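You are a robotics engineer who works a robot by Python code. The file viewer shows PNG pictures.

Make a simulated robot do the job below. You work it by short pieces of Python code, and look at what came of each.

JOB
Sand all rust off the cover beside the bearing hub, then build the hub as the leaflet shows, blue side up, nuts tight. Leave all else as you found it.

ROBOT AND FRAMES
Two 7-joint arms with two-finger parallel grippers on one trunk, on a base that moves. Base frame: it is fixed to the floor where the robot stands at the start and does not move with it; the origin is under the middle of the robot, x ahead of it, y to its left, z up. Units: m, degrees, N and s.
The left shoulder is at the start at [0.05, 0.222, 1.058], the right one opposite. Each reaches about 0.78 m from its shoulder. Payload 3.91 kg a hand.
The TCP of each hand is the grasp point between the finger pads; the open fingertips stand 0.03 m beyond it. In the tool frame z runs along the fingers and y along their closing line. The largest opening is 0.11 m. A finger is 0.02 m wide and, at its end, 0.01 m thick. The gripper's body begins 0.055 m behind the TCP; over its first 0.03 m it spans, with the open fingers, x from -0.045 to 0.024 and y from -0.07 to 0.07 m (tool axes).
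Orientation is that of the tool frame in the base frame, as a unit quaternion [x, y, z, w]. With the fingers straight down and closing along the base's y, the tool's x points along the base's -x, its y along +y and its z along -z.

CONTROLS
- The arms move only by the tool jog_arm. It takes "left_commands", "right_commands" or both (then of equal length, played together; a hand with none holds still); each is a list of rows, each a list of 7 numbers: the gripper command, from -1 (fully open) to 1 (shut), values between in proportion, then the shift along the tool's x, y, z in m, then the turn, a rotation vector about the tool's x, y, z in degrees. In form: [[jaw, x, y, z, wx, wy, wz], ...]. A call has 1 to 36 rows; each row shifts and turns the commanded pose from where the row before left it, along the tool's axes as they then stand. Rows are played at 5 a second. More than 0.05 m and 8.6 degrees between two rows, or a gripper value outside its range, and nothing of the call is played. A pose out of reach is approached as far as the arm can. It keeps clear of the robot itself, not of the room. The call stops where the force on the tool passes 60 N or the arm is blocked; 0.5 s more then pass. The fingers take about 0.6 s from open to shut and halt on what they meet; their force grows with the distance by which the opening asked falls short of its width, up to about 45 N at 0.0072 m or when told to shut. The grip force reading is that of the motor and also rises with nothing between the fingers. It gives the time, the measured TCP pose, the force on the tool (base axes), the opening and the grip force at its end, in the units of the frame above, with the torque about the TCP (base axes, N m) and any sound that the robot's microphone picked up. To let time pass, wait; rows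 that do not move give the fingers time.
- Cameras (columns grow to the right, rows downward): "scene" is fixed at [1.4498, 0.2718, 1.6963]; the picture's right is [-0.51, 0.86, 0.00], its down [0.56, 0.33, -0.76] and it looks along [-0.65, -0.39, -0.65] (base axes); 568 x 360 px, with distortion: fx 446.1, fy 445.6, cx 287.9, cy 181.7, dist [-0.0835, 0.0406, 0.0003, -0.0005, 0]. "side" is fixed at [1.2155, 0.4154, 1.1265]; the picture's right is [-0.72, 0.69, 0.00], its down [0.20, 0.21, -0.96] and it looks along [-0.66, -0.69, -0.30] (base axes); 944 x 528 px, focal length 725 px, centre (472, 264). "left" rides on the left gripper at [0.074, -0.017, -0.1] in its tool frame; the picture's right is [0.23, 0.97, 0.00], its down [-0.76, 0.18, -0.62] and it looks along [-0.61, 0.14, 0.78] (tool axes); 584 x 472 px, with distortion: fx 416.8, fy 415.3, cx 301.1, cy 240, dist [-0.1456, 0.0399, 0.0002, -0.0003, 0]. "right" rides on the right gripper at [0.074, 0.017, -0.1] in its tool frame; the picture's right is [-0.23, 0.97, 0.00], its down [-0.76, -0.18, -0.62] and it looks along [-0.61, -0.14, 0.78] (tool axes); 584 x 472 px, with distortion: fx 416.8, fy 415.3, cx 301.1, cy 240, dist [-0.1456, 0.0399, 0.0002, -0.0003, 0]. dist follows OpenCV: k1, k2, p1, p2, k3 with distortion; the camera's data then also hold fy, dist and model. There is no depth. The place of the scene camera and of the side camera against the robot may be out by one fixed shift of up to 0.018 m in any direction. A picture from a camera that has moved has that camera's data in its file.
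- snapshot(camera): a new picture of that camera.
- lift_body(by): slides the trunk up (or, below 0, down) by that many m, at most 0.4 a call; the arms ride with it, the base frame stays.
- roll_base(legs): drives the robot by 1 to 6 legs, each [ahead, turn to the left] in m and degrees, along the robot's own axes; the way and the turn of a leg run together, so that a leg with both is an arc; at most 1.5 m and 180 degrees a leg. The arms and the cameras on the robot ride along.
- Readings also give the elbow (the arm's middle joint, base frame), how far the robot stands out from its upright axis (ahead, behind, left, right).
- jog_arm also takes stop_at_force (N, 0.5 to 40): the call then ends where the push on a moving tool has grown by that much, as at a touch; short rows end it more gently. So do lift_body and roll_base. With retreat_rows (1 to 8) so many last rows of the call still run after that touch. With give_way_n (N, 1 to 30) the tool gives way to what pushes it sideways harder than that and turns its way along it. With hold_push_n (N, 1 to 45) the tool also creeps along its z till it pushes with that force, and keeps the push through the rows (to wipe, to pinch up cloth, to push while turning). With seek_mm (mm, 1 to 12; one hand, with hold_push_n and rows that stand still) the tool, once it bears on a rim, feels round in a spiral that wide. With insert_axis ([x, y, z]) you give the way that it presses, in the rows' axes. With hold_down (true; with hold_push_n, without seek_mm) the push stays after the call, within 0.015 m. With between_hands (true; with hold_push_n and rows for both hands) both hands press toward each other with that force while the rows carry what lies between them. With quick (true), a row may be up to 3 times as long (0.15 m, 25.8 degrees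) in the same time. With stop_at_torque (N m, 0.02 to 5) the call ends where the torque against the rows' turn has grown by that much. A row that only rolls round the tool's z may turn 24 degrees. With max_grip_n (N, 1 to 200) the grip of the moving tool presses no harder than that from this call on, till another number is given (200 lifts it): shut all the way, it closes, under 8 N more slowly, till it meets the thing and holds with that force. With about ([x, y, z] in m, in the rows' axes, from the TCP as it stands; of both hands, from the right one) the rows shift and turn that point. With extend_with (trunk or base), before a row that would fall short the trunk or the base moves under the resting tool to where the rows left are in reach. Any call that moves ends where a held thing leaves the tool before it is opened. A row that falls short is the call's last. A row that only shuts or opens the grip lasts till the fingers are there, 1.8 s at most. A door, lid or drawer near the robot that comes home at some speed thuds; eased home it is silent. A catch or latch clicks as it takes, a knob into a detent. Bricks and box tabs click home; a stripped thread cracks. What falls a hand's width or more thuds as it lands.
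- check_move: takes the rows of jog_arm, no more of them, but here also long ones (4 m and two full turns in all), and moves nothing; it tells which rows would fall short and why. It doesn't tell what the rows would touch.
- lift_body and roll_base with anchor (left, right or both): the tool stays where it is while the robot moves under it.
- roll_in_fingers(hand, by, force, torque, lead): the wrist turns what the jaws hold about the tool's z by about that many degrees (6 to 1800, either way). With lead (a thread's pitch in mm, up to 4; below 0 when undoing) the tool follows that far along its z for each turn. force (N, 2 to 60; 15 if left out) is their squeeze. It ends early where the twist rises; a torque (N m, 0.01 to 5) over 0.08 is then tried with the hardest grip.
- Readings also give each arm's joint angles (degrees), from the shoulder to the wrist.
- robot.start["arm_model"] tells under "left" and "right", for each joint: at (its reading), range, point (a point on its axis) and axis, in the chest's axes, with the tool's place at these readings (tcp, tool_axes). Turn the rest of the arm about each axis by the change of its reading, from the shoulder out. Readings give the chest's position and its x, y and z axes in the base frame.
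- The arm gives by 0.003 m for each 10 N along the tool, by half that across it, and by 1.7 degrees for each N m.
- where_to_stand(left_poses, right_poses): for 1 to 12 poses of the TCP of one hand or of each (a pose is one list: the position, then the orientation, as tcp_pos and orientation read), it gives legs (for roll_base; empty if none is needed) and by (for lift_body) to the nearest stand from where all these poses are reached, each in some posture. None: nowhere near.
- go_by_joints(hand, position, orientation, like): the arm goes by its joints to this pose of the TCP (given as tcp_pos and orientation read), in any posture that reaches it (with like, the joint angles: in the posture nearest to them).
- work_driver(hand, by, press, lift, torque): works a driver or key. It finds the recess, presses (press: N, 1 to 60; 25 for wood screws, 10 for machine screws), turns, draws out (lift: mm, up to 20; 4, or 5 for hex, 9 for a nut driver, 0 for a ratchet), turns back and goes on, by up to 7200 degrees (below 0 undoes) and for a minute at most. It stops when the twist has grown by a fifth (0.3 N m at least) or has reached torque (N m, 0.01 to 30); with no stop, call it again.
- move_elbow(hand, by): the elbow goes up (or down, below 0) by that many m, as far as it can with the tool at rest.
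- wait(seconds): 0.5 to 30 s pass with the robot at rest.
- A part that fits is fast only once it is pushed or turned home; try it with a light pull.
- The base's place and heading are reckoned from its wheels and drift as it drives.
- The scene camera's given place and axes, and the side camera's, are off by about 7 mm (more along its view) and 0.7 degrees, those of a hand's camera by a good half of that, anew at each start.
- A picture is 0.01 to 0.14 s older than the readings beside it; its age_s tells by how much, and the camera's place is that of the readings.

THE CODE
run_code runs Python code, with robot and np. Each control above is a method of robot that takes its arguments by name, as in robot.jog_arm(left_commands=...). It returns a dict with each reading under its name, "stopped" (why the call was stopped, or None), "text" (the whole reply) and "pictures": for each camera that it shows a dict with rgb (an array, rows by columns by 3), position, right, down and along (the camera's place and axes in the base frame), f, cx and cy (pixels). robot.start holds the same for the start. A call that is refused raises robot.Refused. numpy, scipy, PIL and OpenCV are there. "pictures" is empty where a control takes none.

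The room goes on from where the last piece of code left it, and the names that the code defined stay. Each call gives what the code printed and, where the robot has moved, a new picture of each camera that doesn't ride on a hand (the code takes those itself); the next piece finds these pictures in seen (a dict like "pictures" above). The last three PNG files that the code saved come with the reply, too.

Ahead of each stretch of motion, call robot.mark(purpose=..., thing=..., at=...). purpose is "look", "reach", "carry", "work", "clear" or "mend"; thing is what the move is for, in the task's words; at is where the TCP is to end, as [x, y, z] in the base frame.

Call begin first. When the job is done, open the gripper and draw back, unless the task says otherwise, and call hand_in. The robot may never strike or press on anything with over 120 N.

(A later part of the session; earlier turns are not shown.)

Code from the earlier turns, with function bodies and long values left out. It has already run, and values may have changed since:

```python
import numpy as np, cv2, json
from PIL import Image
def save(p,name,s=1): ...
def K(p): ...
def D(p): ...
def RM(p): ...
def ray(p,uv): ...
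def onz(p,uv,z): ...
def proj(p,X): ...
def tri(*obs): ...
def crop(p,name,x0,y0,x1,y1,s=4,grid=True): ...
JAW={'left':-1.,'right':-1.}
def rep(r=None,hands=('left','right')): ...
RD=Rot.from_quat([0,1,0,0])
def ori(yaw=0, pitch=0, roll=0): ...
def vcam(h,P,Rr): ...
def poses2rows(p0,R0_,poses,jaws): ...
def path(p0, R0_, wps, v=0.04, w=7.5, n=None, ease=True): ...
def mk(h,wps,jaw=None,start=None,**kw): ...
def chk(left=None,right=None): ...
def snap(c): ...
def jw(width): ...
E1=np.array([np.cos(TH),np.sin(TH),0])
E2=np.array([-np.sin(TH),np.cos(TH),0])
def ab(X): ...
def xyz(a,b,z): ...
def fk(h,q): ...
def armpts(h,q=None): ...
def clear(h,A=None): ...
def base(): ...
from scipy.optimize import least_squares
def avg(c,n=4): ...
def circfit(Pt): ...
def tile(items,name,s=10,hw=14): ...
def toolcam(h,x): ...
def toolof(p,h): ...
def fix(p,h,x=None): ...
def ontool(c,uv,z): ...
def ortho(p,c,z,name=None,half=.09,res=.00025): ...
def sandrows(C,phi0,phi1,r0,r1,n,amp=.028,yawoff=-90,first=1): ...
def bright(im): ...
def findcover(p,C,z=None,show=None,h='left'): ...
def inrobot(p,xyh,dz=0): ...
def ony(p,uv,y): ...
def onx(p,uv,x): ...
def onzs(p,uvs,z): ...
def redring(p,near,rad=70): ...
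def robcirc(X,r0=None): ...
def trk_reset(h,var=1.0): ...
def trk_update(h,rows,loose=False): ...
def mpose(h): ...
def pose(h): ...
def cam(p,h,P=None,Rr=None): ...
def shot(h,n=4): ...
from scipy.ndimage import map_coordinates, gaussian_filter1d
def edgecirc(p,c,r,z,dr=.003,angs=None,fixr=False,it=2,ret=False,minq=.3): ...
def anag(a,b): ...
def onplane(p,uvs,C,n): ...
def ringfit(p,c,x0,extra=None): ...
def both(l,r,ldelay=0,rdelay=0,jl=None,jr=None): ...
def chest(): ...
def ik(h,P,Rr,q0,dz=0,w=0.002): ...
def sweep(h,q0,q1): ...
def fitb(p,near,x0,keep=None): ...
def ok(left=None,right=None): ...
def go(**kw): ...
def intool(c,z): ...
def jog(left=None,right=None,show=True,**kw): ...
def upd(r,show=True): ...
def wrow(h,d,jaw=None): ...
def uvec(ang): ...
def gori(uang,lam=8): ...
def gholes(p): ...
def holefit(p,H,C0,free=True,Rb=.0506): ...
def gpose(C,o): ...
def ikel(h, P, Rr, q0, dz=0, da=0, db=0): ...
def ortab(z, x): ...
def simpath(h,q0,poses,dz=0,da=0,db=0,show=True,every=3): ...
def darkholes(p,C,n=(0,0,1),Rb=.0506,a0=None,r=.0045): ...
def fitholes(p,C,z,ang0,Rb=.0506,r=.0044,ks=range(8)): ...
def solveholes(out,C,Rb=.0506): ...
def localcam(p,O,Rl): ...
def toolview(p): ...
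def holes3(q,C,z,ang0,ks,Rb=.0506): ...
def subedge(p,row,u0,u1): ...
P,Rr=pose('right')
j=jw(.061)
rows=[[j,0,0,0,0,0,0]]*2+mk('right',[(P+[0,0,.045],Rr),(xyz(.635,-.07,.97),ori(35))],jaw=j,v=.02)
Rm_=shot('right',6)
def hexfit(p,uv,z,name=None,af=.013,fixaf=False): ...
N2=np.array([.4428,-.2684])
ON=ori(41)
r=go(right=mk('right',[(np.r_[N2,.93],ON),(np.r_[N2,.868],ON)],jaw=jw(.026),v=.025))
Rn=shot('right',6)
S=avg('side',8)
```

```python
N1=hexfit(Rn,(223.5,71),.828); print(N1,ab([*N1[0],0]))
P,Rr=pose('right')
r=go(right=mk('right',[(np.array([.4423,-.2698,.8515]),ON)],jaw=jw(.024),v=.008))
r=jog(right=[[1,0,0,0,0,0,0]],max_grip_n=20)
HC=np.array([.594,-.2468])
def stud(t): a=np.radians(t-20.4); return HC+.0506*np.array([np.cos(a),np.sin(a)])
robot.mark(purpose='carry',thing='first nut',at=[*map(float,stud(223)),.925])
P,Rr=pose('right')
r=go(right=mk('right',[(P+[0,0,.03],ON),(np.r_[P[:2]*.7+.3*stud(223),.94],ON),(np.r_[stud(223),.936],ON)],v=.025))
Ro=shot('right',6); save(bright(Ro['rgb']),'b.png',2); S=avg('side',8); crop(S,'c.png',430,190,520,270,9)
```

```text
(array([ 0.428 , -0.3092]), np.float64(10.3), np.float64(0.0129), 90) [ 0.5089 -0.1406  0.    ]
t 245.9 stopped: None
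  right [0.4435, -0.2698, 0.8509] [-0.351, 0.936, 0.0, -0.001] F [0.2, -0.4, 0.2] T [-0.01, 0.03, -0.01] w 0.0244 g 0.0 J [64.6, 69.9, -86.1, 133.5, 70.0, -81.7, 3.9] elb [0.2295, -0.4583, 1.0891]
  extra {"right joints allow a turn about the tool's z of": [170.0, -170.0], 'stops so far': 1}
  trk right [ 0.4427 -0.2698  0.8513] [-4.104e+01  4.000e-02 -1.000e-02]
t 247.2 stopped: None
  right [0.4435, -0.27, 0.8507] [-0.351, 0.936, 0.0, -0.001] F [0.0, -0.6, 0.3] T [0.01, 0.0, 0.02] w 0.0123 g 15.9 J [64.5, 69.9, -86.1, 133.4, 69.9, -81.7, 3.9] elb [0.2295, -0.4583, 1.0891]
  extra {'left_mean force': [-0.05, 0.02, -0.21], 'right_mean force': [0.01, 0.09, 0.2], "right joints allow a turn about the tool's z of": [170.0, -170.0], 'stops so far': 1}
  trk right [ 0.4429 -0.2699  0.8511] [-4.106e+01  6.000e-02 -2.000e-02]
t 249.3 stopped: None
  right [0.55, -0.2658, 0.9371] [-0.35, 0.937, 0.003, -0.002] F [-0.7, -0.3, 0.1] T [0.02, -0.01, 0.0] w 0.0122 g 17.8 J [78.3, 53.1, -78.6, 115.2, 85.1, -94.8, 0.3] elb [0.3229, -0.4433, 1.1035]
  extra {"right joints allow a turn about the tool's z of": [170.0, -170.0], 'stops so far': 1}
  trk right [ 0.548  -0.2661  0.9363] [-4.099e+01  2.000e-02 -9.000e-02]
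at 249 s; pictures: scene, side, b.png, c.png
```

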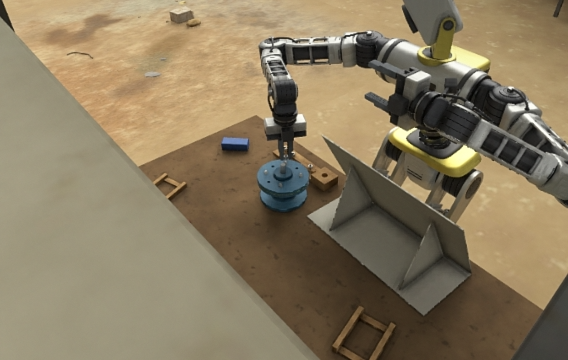

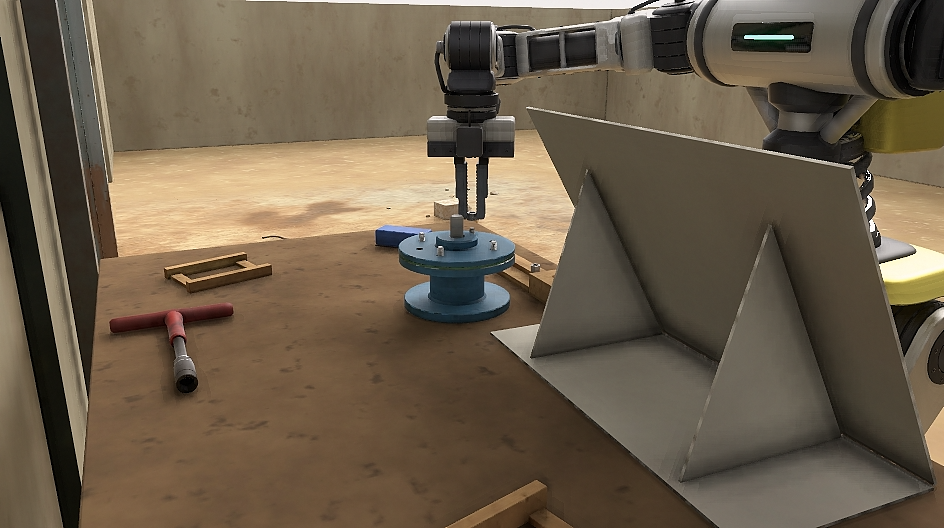

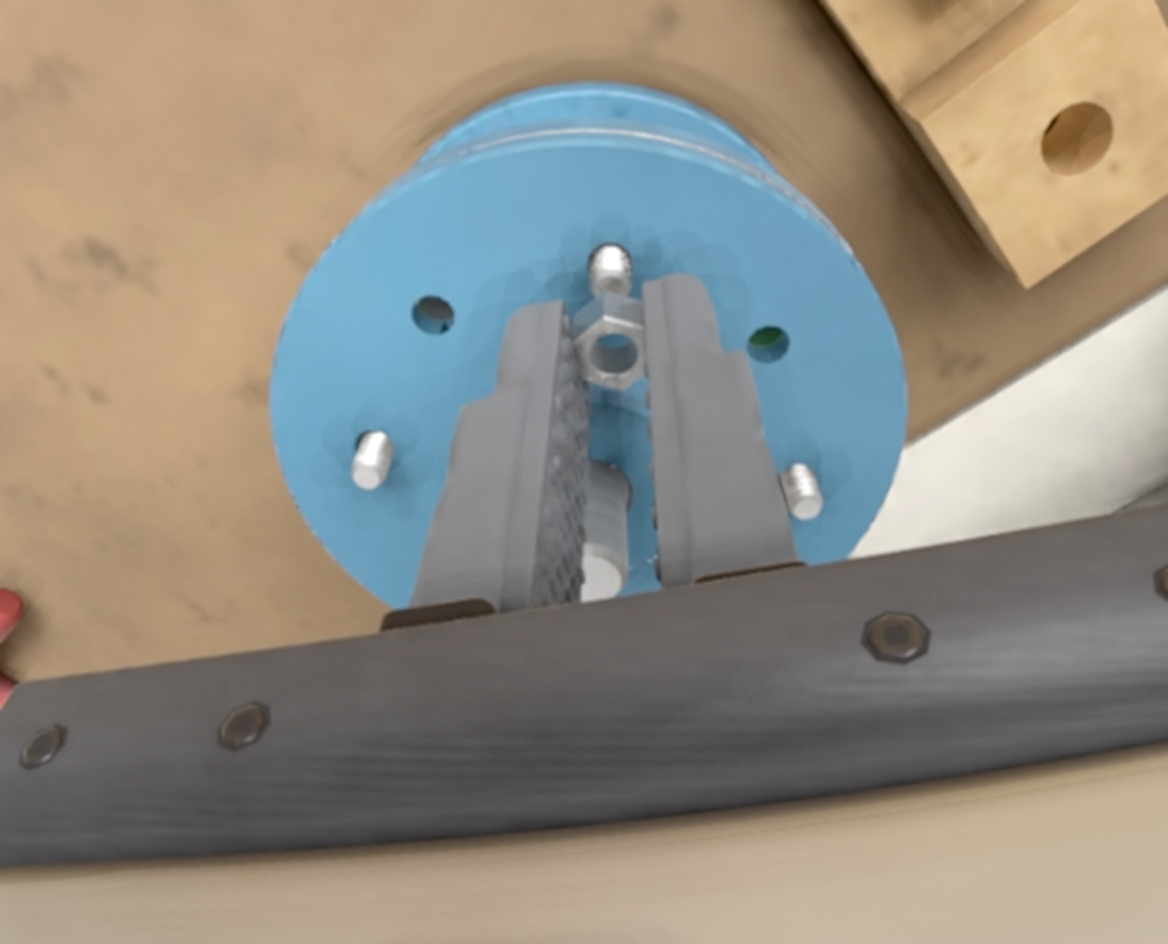

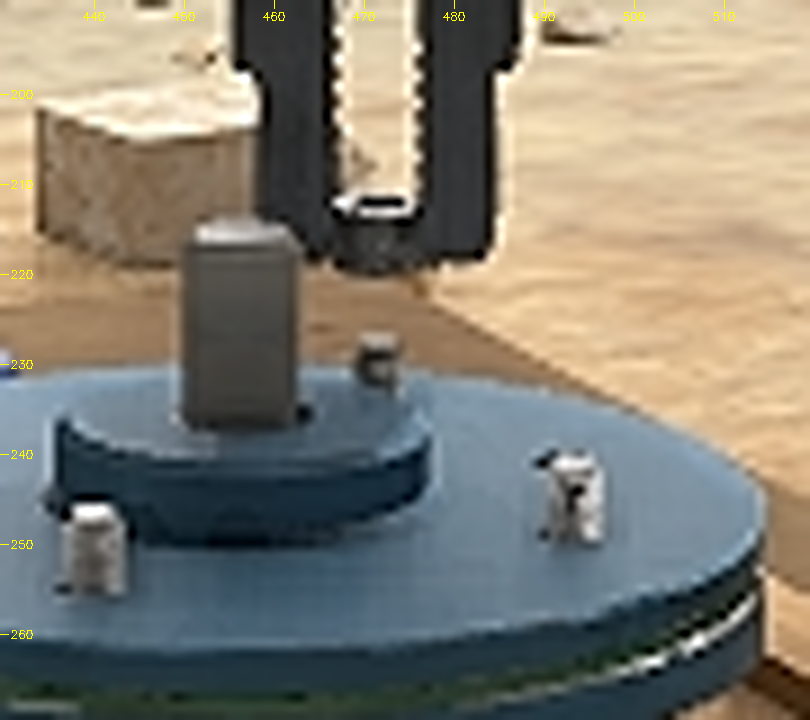

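```python
q=toolview(Ro); Rw=Ro['R']*RD.inv()
crop(Ro,'a.png',280,115,335,200,11)
def pairfit(q,uv1,uv2,z,r,dist,dr=.0015):
    c=[onz(q,uv,z)[:2] for uv in(uv1,uv2)]; cam_=np.array(q['position'])
    for it in range(3):
        e=[edgecirc(q,x,r,z,dr=dr,it=3) for x in c]; f=dist/np.linalg.norm(e[0][0]-e[1][0])
        c=[cam_[:2]+(x[0]-cam_[:2])*f for x in e]; z=cam_[2]+(z-cam_[2])*f
    return c,z,e
c,z,e=pairfit(q,(216.3,157.3),(384.3,171.5),-.058,.0045,.0506*np.sqrt(2)); print(c,z,e)
m=(c[0]+c[1])/2; u=(c[1]-c[0])/np.linalg.norm(c[1]-c[0]); n=np.array([u[1],-u[0]]); Cc=m+n*.0506/np.sqrt(2); print('centre',Cc,'stud',Cc-n*.0506, 'angle',np.degrees(np.arctan2(n[1],n[0])))
c2,z2,e2=pairfit(q,(183.5,237.5),(403,253),-.046,.003,.1012,dr=.001); print(c2,z2,e2,(c2[0]+c2[1])/2)
for zz in(-.0225,-.0235,-.0245): print(zz,edgecirc(q,onz(q,(306,176.5),zz),.004,zz,dr=.001))
print('rim',edgecirc(q,Cc,.074,z,dr=.002,angs=np.r_[30:110:3,250:330:3]))
```

```text
[array([ 0.00017582, -0.03917444]), array([0.0230477 , 0.02863115])] -0.0573806782571407 [(array([ 0.00017, -0.03917]), 0.00454, 119, 120), (array([0.02304, 0.02863]), 0.00456, 120, 120)]
centre [ 0.04551455 -0.01670759] stud [-0.00243124 -0.00053472] angle -18.640055037453383
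[array([ 0.03042921, -0.06449938]), array([0.06122897, 0.03189987])] -0.04631087499329638 [(array([ 0.03043, -0.0645 ]), 0.00306, 104, 120), (array([0.06123, 0.0319 ]), 0.00364, 85, 120)] [ 0.04582909 -0.01629976]
-0.0225 (array([-1.69e-03,  1.00e-05]), 0.00398, 120, 120)
-0.0235 (array([-0.00112, -0.00011]), 0.00401, 120, 120)
-0.0245 (array([-0.00056, -0.00023]), 0.00404, 120, 120)
rim (array([ 0.04466, -0.01666]), 0.07506, 39, 54)
at 249 s; pictures: a.png
```

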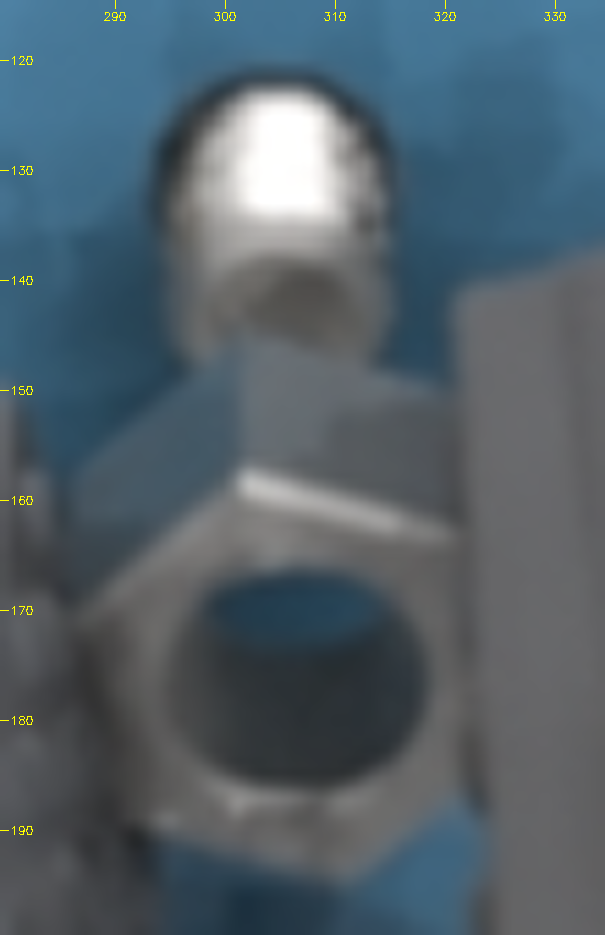

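```python
print(onz(q,(305,144),-.0455))
d=Rw.apply([-.0013,-.0004,0])
Hh=Ro['P']+Rw.apply([.0457,-.0165,-.0574]); print('hub now',Hh); 
r=jog(right=[wrow('right',d+[0,0,-.004]),wrow('right',[0,0,-.004]),wrow('right',[0,0,-.002])]+[wrow('right',[0,0,-.0012])]*7,stop_at_force=3)
Rp=shot('right',6); crop(Rp,'b.png',260,110,360,210,9); S=avg('side',8); crop(S,'c.png',430,190,520,270,9)
q=toolview(Rp); c,z,e=pairfit(q,proj(q,[.0015,-.0388,-.045])[0],proj(q,[.0243,.029,-.045])[0],-.045,.0045,.0506*np.sqrt(2)); 
m=(c[0]+c[1])/2; u=(c[1]-c[0])/np.linalg.norm(c[1]-c[0]); n=np.array([u[1],-u[0]]); Cc=m+n*.0506/np.sqrt(2); print('z',z,'stud',Cc-n*.0506)
print(edgecirc(q,[-.0011,0],.004,-.0235,dr=.001))
```

```text
[-0.00271619 -0.00021777 -0.0455    ]
hub now [ 0.5932881  -0.24854084  0.87886474]
t 251.4 stopped: stopped in row 8 (right hand): the force on the tool changed by as much as was asked; the commanded pose now lies on the row's line, as far along as the tool got
  right [0.5477, -0.2677, 0.9238] [-0.35, 0.937, 0.004, -0.001] F [0.4, 0.6, 0.6] T [0.02, 0.02, -0.01] w 0.0122 g 17.6 J [76.7, 53.5, -79.3, 115.2, 83.4, -93.3, -0.1] elb [0.3183, -0.4401, 1.0983]
  extra {"right joints allow a turn about the tool's z of": [170.0, -170.0], 'stops so far': 1, 'stopped in row 8 (right hand)': "the force on the tool changed by as much as was asked; the commanded pose now lies on the row's line, as far along as the tool got"}
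  trk right [ 0.5474 -0.2675  0.9238] [-4.099e+01  1.000e-02 -1.700e-01]
z -0.044307172188934124 stud [-4.29021473e-04 -5.96061592e-05]
(array([-0.00111, -0.00014]), 0.00401, 120, 120)
at 251 s; pictures: scene, side, b.png, c.png
```

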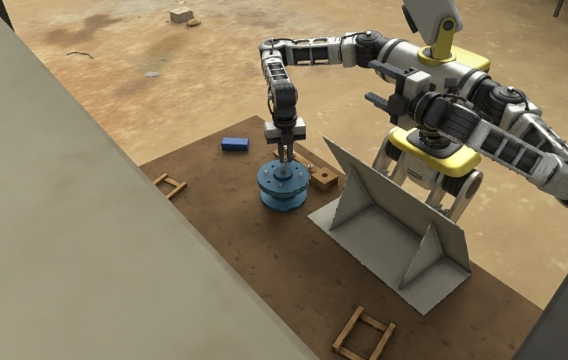

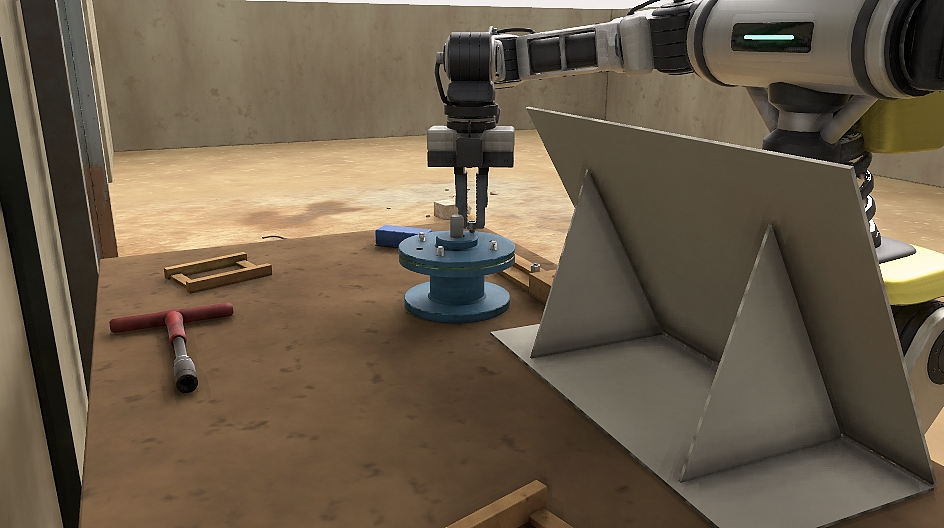

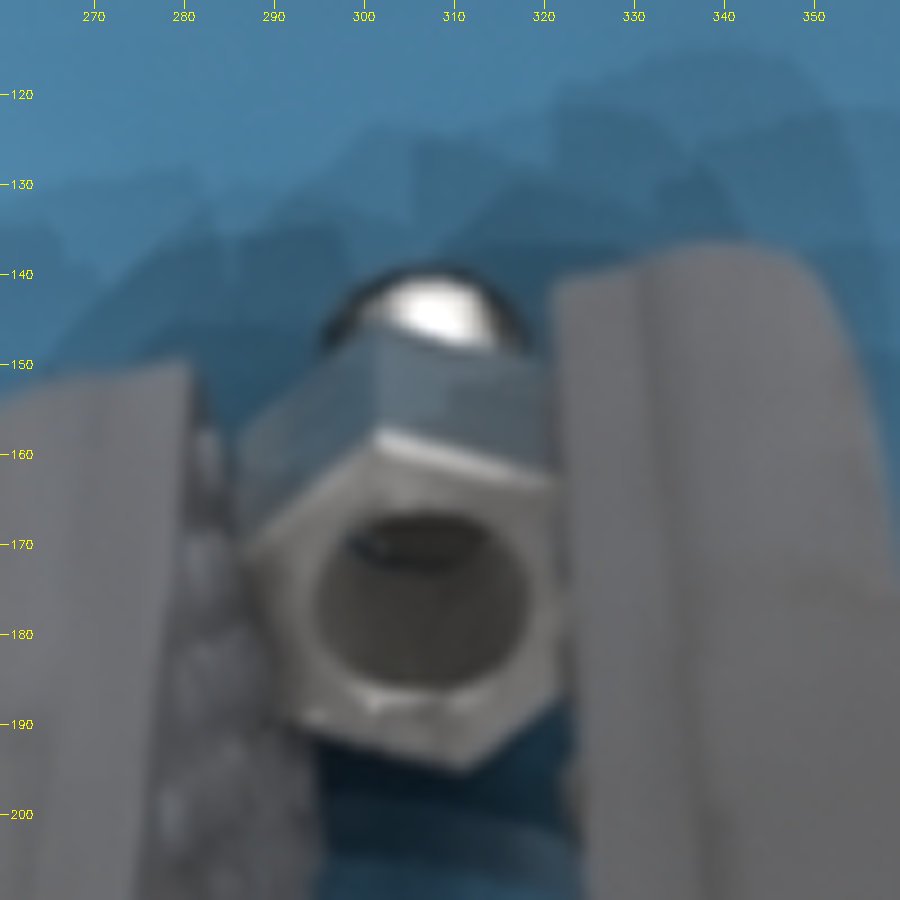

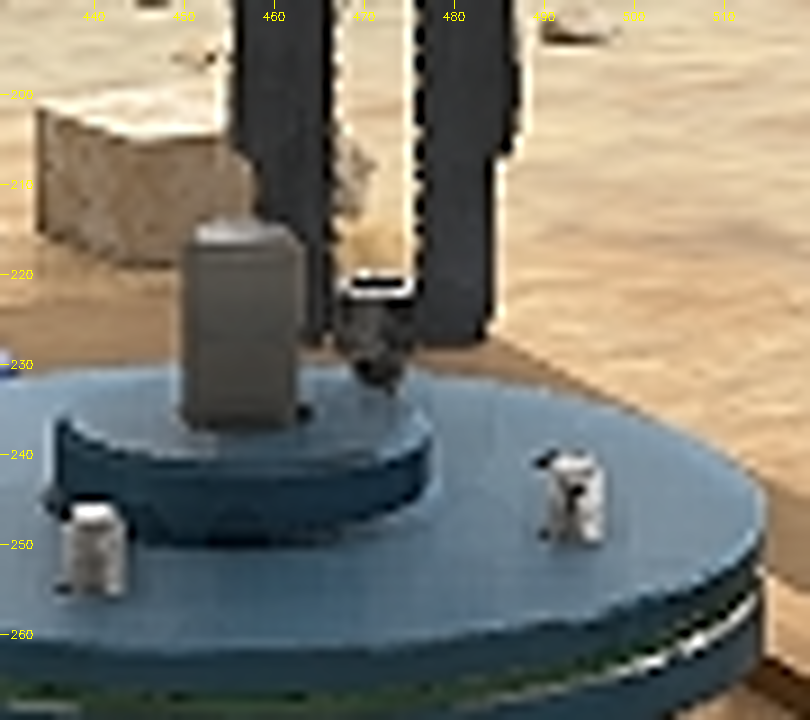

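```python
robot.mark(purpose='work',thing='first nut (start the thread)',at=[*map(float,pose('right')[0])])
def rawjog(h,rows,**kw):
    r=robot.jog_arm(**{h+'_commands':rows},**kw); upd(r); trk_reset(h); JAW[h]=rows[-1][0]
    for l in r['text'].split('\n'):
        if any(w in l for w in('sound','click','thud','crack','heard')): print('  !!',l)
    return r
rows=[[1,-.0005,.0002,0,0,0,0]]+[[1,0,0,0,0,0,20]]*8
try:
    r=rawjog('right',rows,hold_push_n=5,about=[.0011,-.0001,0],stop_at_torque=.15)
except robot.Refused as e:
    print('refused',e)
print(r['text'])
Rp=shot('right',6); save(bright(Rp['rgb']),'b.png',2); S=avg('side',8); crop(S,'c.png',430,190,520,270,9)
```

```text
t 253.6 stopped: None
  left [0.6325, 0.0123, 1.2608] [-0.128, -0.694, 0.696, 0.128] F [-0.1, 0.2, -0.2] T [0.01, 0.01, -0.01] w 0.0639 g 0.1 J [88.4, 60.9, -63.8, 112.8, -17.7, 42.9, -145.1] elb [0.6064, 0.4381, 1.1427]
  right [0.547, -0.2675, 0.918] [0.863, 0.506, 0.0, -0.003] F [-2.7, 2.0, 3.7] T [0.1, 0.03, 0.02] w 0.0122 g 18.4 J [67.2, 52.4, -68.9, 115.3, 79.1, -98.2, 159.1] elb [0.3171, -0.4371, 1.0695]
  extra {"right joints allow a turn about the tool's z of": [10.0, -330.0], 'stops so far': 1}
time: 253.6
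left_tcp_pos: [0.6325, 0.0123, 1.2608]
left_orientation: [-0.128, -0.694, 0.696, 0.128]
left_contact_force: [-0.1, 0.2, -0.2]
left_ft_torque: [0.01, 0.01, -0.01]
left_gripper_width: 0.0639
left_grasp_force: 0.1
left_joint angles: [88.4, 60.9, -63.8, 112.8, -17.7, 42.9, -145.1]
left_elbow: [0.6064, 0.4381, 1.1427]
right_tcp_pos: [0.547, -0.2675, 0.918]
right_orientation: [0.863, 0.506, 0.0, -0.003]
right_contact_force: [-2.7, 2.0, 3.7]
right_ft_torque: [0.1, 0.03, 0.02]
right_gripper_width: 0.0122
right_grasp_force: 18.4
right_joint angles: [67.2, 52.4, -68.9, 115.3, 79.1, -98.2, 159.1]
right_elbow: [0.3171, -0.4371, 1.0695]
right joints allow a turn about the tool's z of: [10.0, -330.0]
trunk travel left (down, up): [-0.382, 0.101]
robot x, y, heading: [0.2478, 0.0618, -19.8]
stands out: [0.454, 0.293, 0.543, 0.514]
chest position: [0.2458, 0.0632, 1.1394]
chest axes: [[0.941, -0.3383, 0.0007], [0.3383, 0.941, -0.0002], [-0.0006, 0.0005, 1.0]]
stops so far: 1
at 254 s; pictures: scene, side, b.png, c.png
```

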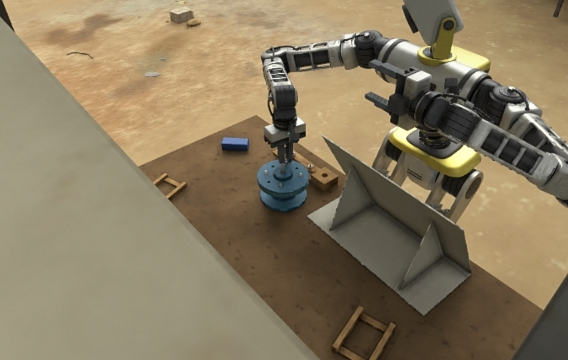

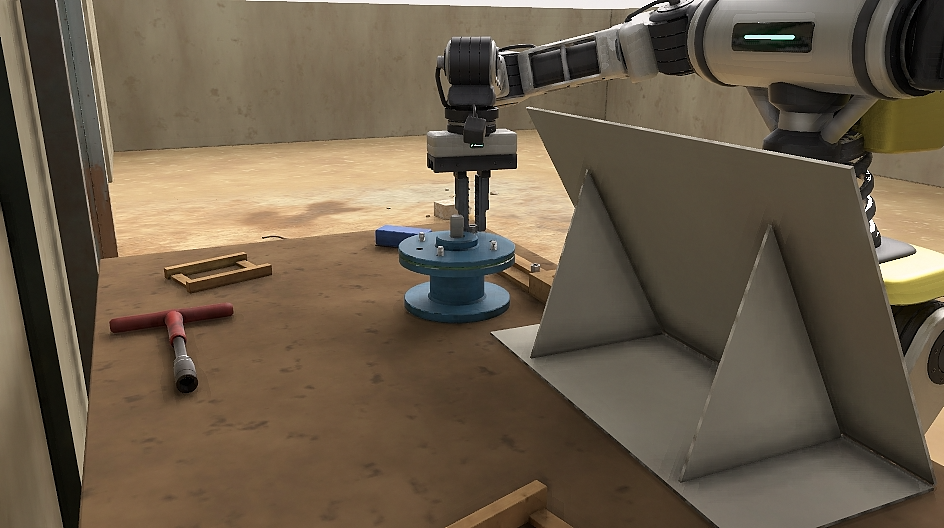

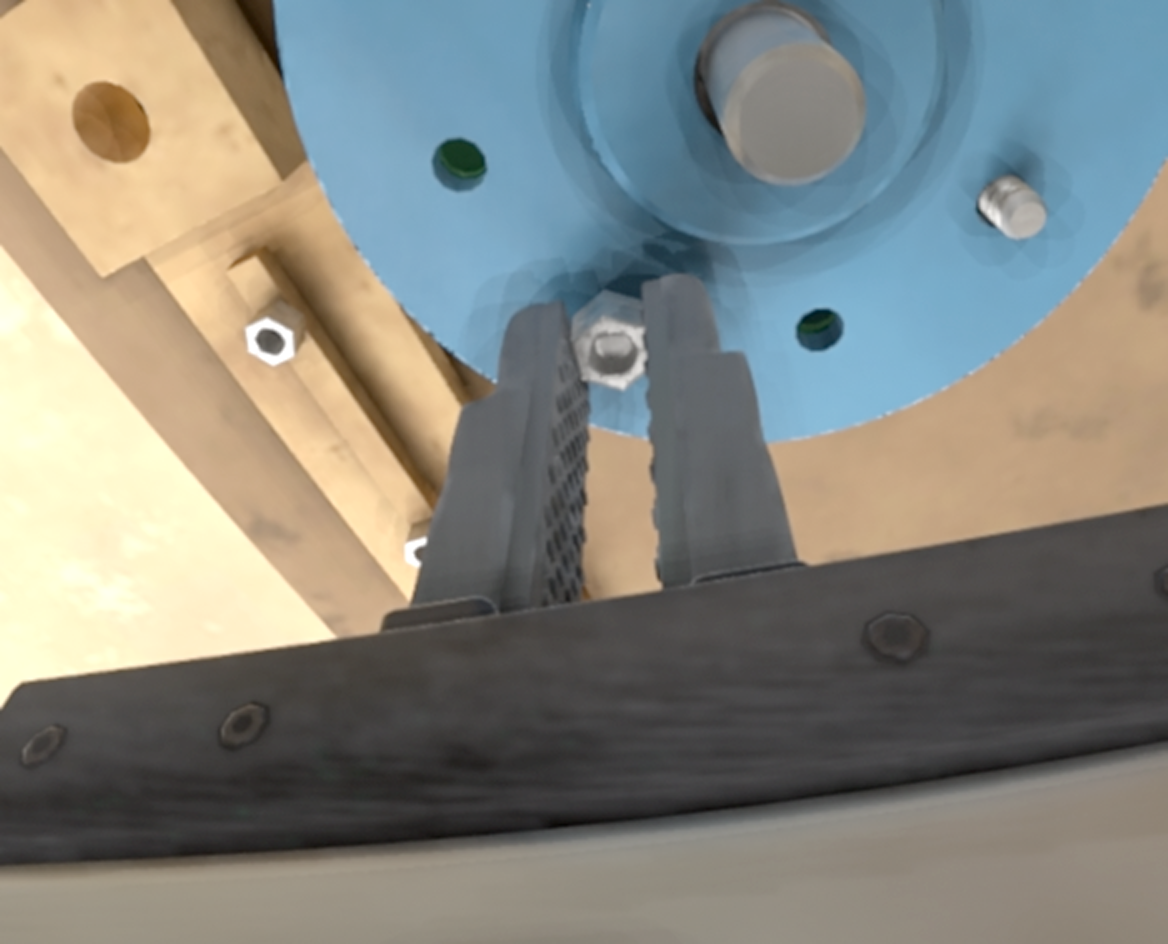

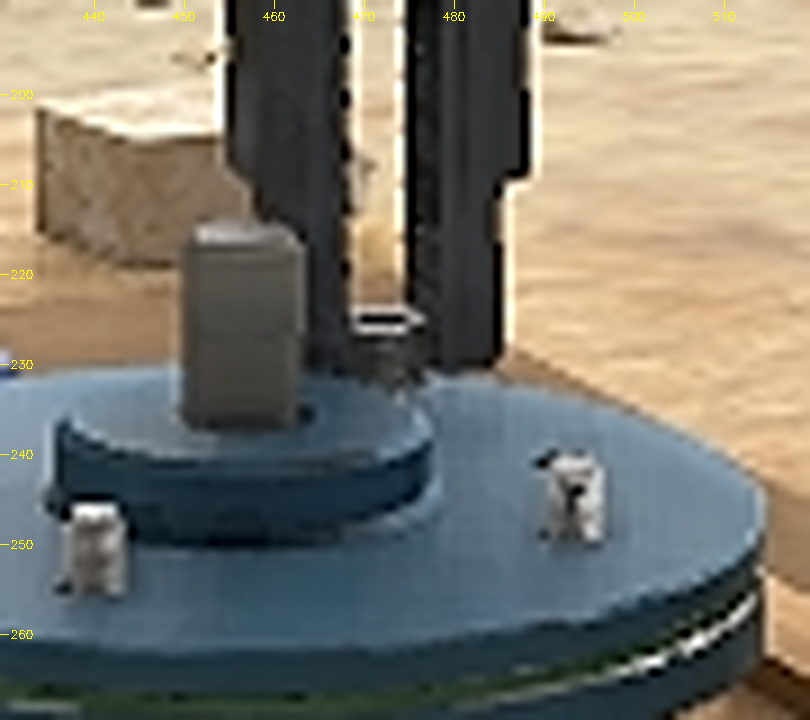

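```python
robot.mark(purpose='work',thing='first nut (run down)',at=[.547,-.2675,.912])
def platez(R_,t,zg):
    # height of the plate in tool view, from the two spare holes beside stud t
    q=toolview(R_); Rw=R_['R']*RD.inv(); X=[Rw.inv().apply(np.r_[stud(t+s),.8788]-R_['P']) for s in(-45,45)]
    c,z,e=pairfit(q,proj(q,X[0])[0],proj(q,X[1])[0],X[0][2],.0045,.0506*np.sqrt(2),dr=.0025)
    m=(c[0]+c[1])/2; u=(c[1]-c[0])/np.linalg.norm(c[1]-c[0]); n=np.array([u[1],-u[0]]); n*=np.sign(n@Rw.inv().apply(np.r_[HC-stud(t),0])[:2]); Cc=m+n*.0506/np.sqrt(2)
    return (Cc-n*.0506).round(4),round(z,4),[(x[1],x[2]) for x in e]
HC=np.array([.5935,-.2482])
print(platez(Rp,223,0)); print(edgecirc(toolview(Rp),[-.0011,0],.004,-.0235,dr=.001))
r=robot.roll_in_fingers(hand='right',by=360,lead=1.25,force=15); upd(r); trk_reset('right'); print([l for l in r['text'].split('\n') if not l.startswith(('left','right_','chest'))])
Rp=shot('right',6); save(bright(Rp['rgb']),'b.png',2); S=avg('side',8); crop(S,'c.png',430,190,520,270,9)
```

```text
(array([ 0.0001, -0.0003]), np.float64(-0.0388), [(0.00454, 120), (0.00453, 120)])
(array([-0.00109, -0.00034]), 0.0043, 101, 120)
t 285.6 stopped: None
  left [0.6325, 0.0108, 1.2583] [-0.128, -0.694, 0.696, 0.128] F [-0.6, -0.3, -0.6] T [0.0, 0.02, -0.02] w 0.0639 g 0.0 J [88.4, 60.9, -63.8, 112.8, -17.7, 42.9, -145.1] elb [0.6064, 0.4381, 1.1427]
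  right [0.5473, -0.2681, 0.9161] [-0.501, 0.865, 0.001, 0.002] F [0.0, 0.1, -0.5] T [-0.02, -0.03, -0.02] w 0.0215 g 0.1 J [62.1, 50.9, -62.9, 115.5, 76.3, -101.3, -20.9] elb [0.3137, -0.4324, 1.0546]
  extra {'left_mean force': [0.07, 0.02, 0.04], 'right_mean force': [0.01, -0.08, -0.05], 'stops so far': 1, 'fingers rolled': 360.0, 'strokes': 4}
['time: 285.6', 'trunk travel left (down, up): [-0.382, 0.101]', 'robot x, y, heading: [0.2479, 0.0618, -19.8]', 'stands out: [0.454, 0.293, 0.543, 0.511]', 'stops so far: 1', 'fingers rolled: 360.0', 'strokes: 4']
at 286 s; pictures: scene, side, b.png, c.png
```

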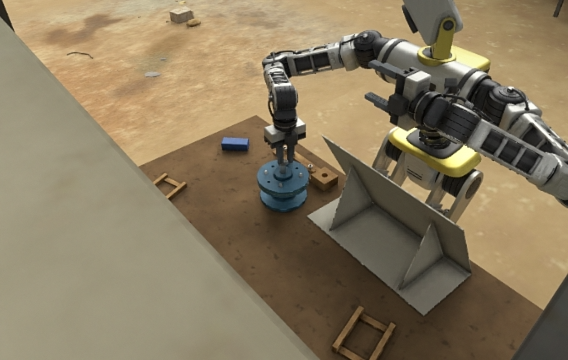

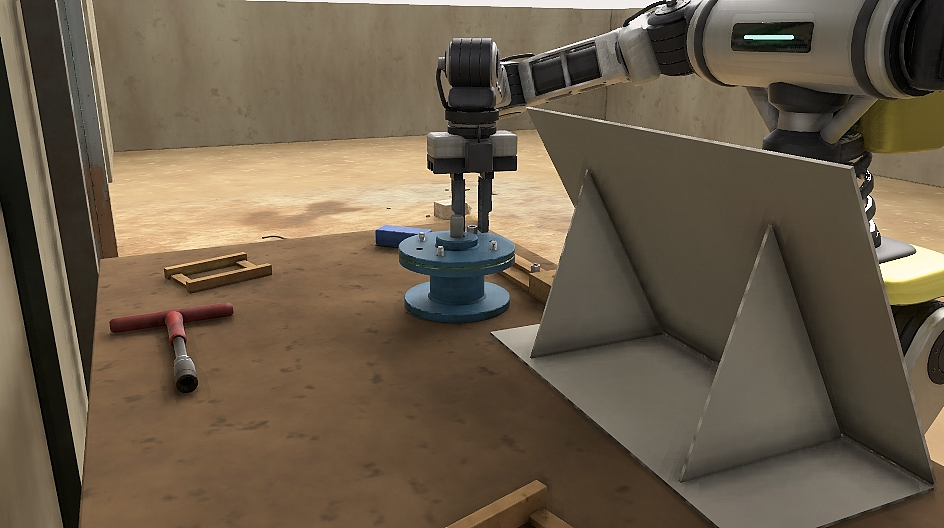

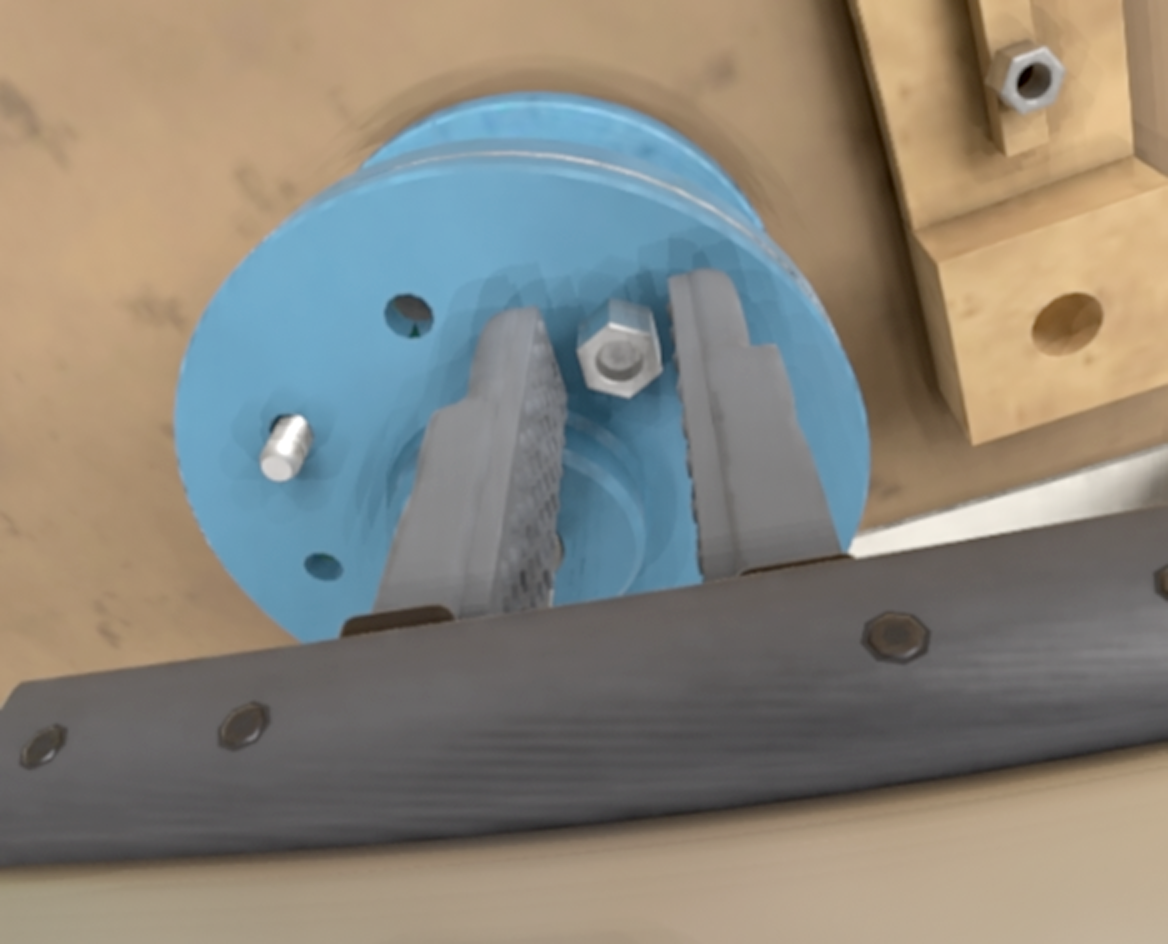

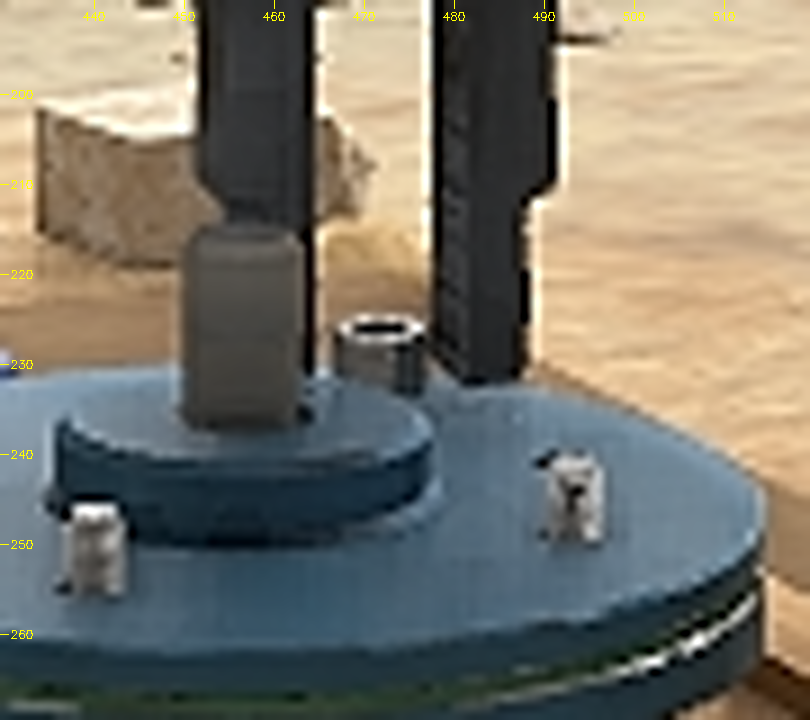

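```python
q=toolview(Rp); e=edgecirc(q,onz(q,(310,178.5),-.0235),.004,-.0235,dr=.001); print(e)
JO=jw(.019)
def rollrows(j,deg,mx=24):
    n=int(np.ceil(abs(deg)/mx)); return [[j,0,0,0,0,0,deg/n]]*n
def stroke(back,fwd,shift=(0,0,0),tq=.12,h='right',show=False):
    rows=[[JO,*shift,0,0,0]]+(rollrows(JO,-back) if back else [])+[[1,0,0,0,0,0,0]]+rollrows(1,fwd)
    r=robot.jog_arm(**{h+'_commands':rows},stop_at_torque=tq); upd(r,False); trk_reset(h); JAW[h]=1
    print('t',r['time'],'stop',r['stopped'],'z',r[h+'_tcp_pos'][2],'w',r[h+'_gripper_width'],'F',r[h+'_contact_force'],'T',r[h+'_ft_torque'],'J7',r[h+'_joint angles'][6],'elb z',r[h+'_elbow'][2])
    for l in r['text'].split('\n'):
        if any(w in l for w in('sound','click','thud','crack','heard')): print('  !!',l)
    return r
r=stroke(120,300,(-e[0][0]*.6,e[0][1]*.6,.0005))
if r['stopped'] is None: r=stroke(300,300,(0,0,.001))
Rp=shot('right',6); save(bright(Rp['rgb']),'b.png',2); S=avg('side',8); crop(S,'c.png',430,190,520,270,9)
print(platez(Rp,223,0)); print(edgecirc(toolview(Rp),[0,0],.004,-.0235,dr=.0015))
```

```text
(array([0.00047, 0.00044]), 0.00406, 105, 120)
t 290.9 stop None z 0.9143 w 0.0122 F [-1.1, 2.6, 0.3] T [0.11, 0.04, 0.01] J7 158.6 elb z 1.0377
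t 297.7 stop None z 0.9132 w 0.0122 F [-0.9, 3.1, -0.5] T [0.05, -0.03, 0.02] J7 158.5 elb z 1.0369
(array([ 0.0012, -0.0005]), np.float64(-0.0339), [(0.00454, 120), (0.00454, 120)])
(array([0.00141, 0.00073]), 0.00386, 82, 120)
at 298 s; pictures: scene, side, b.png, c.png
```

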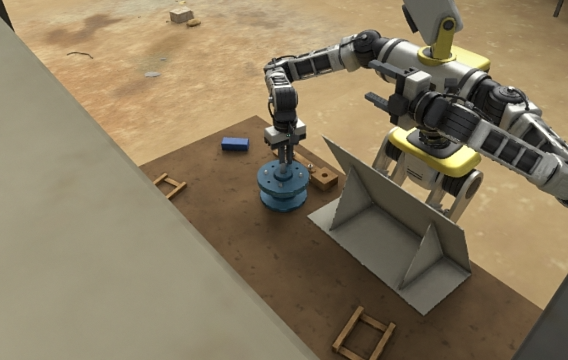

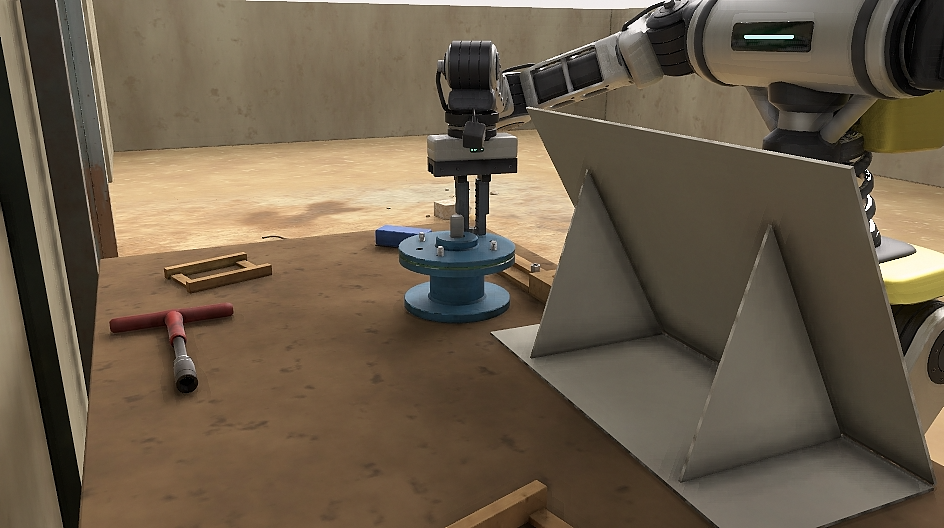

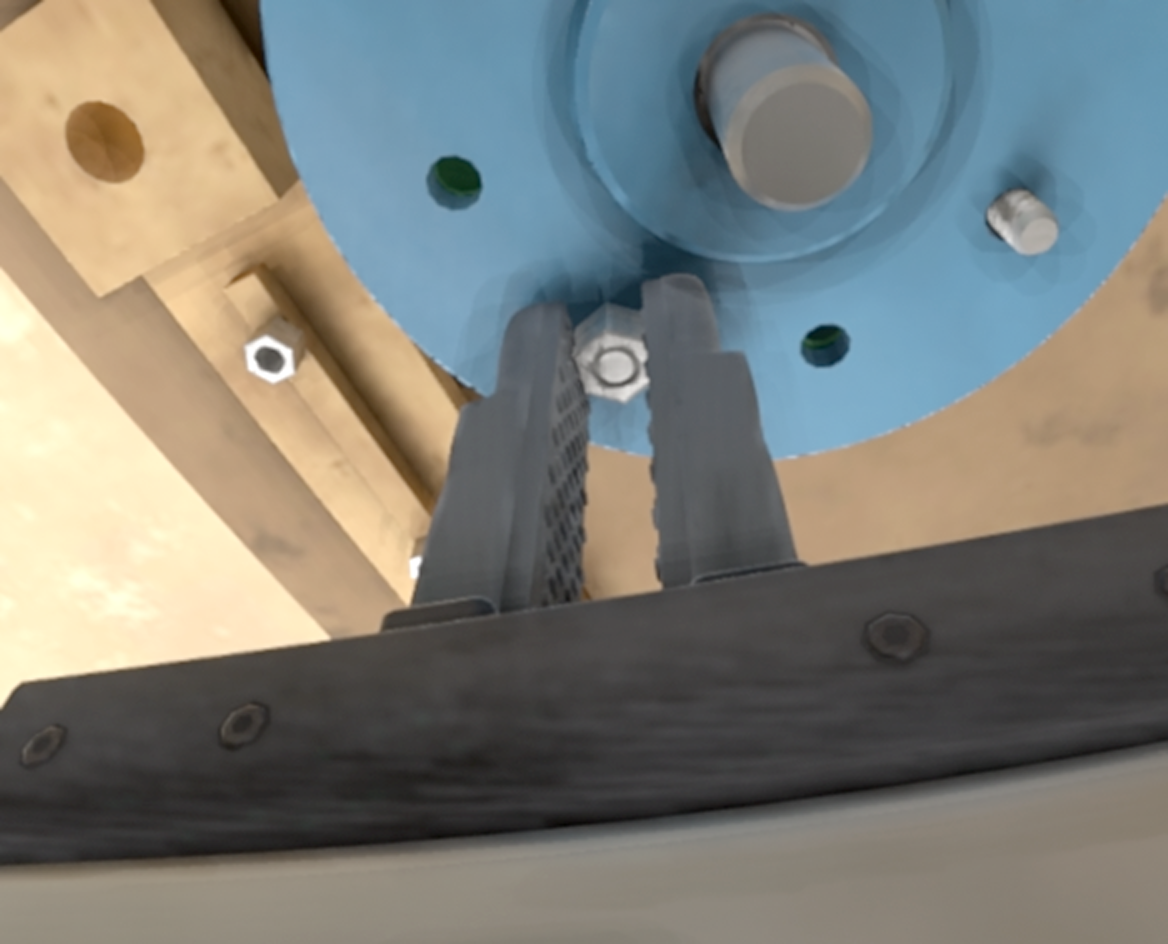

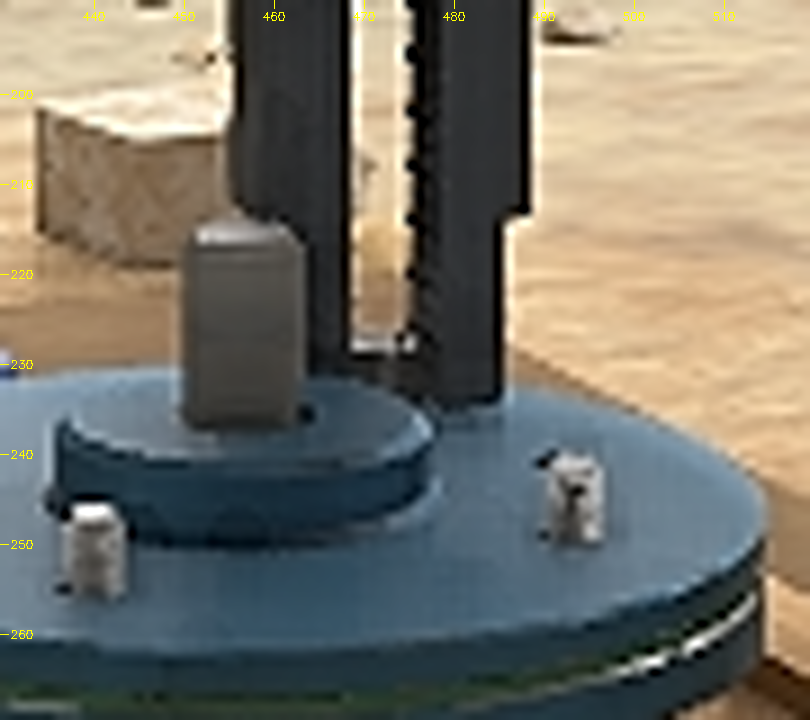

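```python
r=stroke(300,300,(-.0008,0,.0007))
for i in range(2):
    if r['stopped'] is None: r=stroke(300,300,(0,0,.0007))
Rp=shot('right',6); save(bright(Rp['rgb']),'b.png',2); S=avg('side',8); crop(S,'c.png',430,190,520,270,9)
```

```text
t 304.4 stop None z 0.9131 w 0.0122 F [-1.8, 2.8, -0.6] T [0.1, 0.04, -0.01] J7 158.0 elb z 1.0351
STOP: stopped in row 19 (right hand): the torque grew by the amount asked; the commanded pose is now the measured one
t 309.6 stop stopped in row 19 (right hand): the torque grew by the amount asked; the commanded pose is now the measured one z 0.9132 w 0.0127 F [-0.2, 1.0, 0.2] T [0.07, -0.08, 0.01] J7 -88.5 elb z 1.0762
at 310 s; pictures: scene, side, b.png, c.png
```

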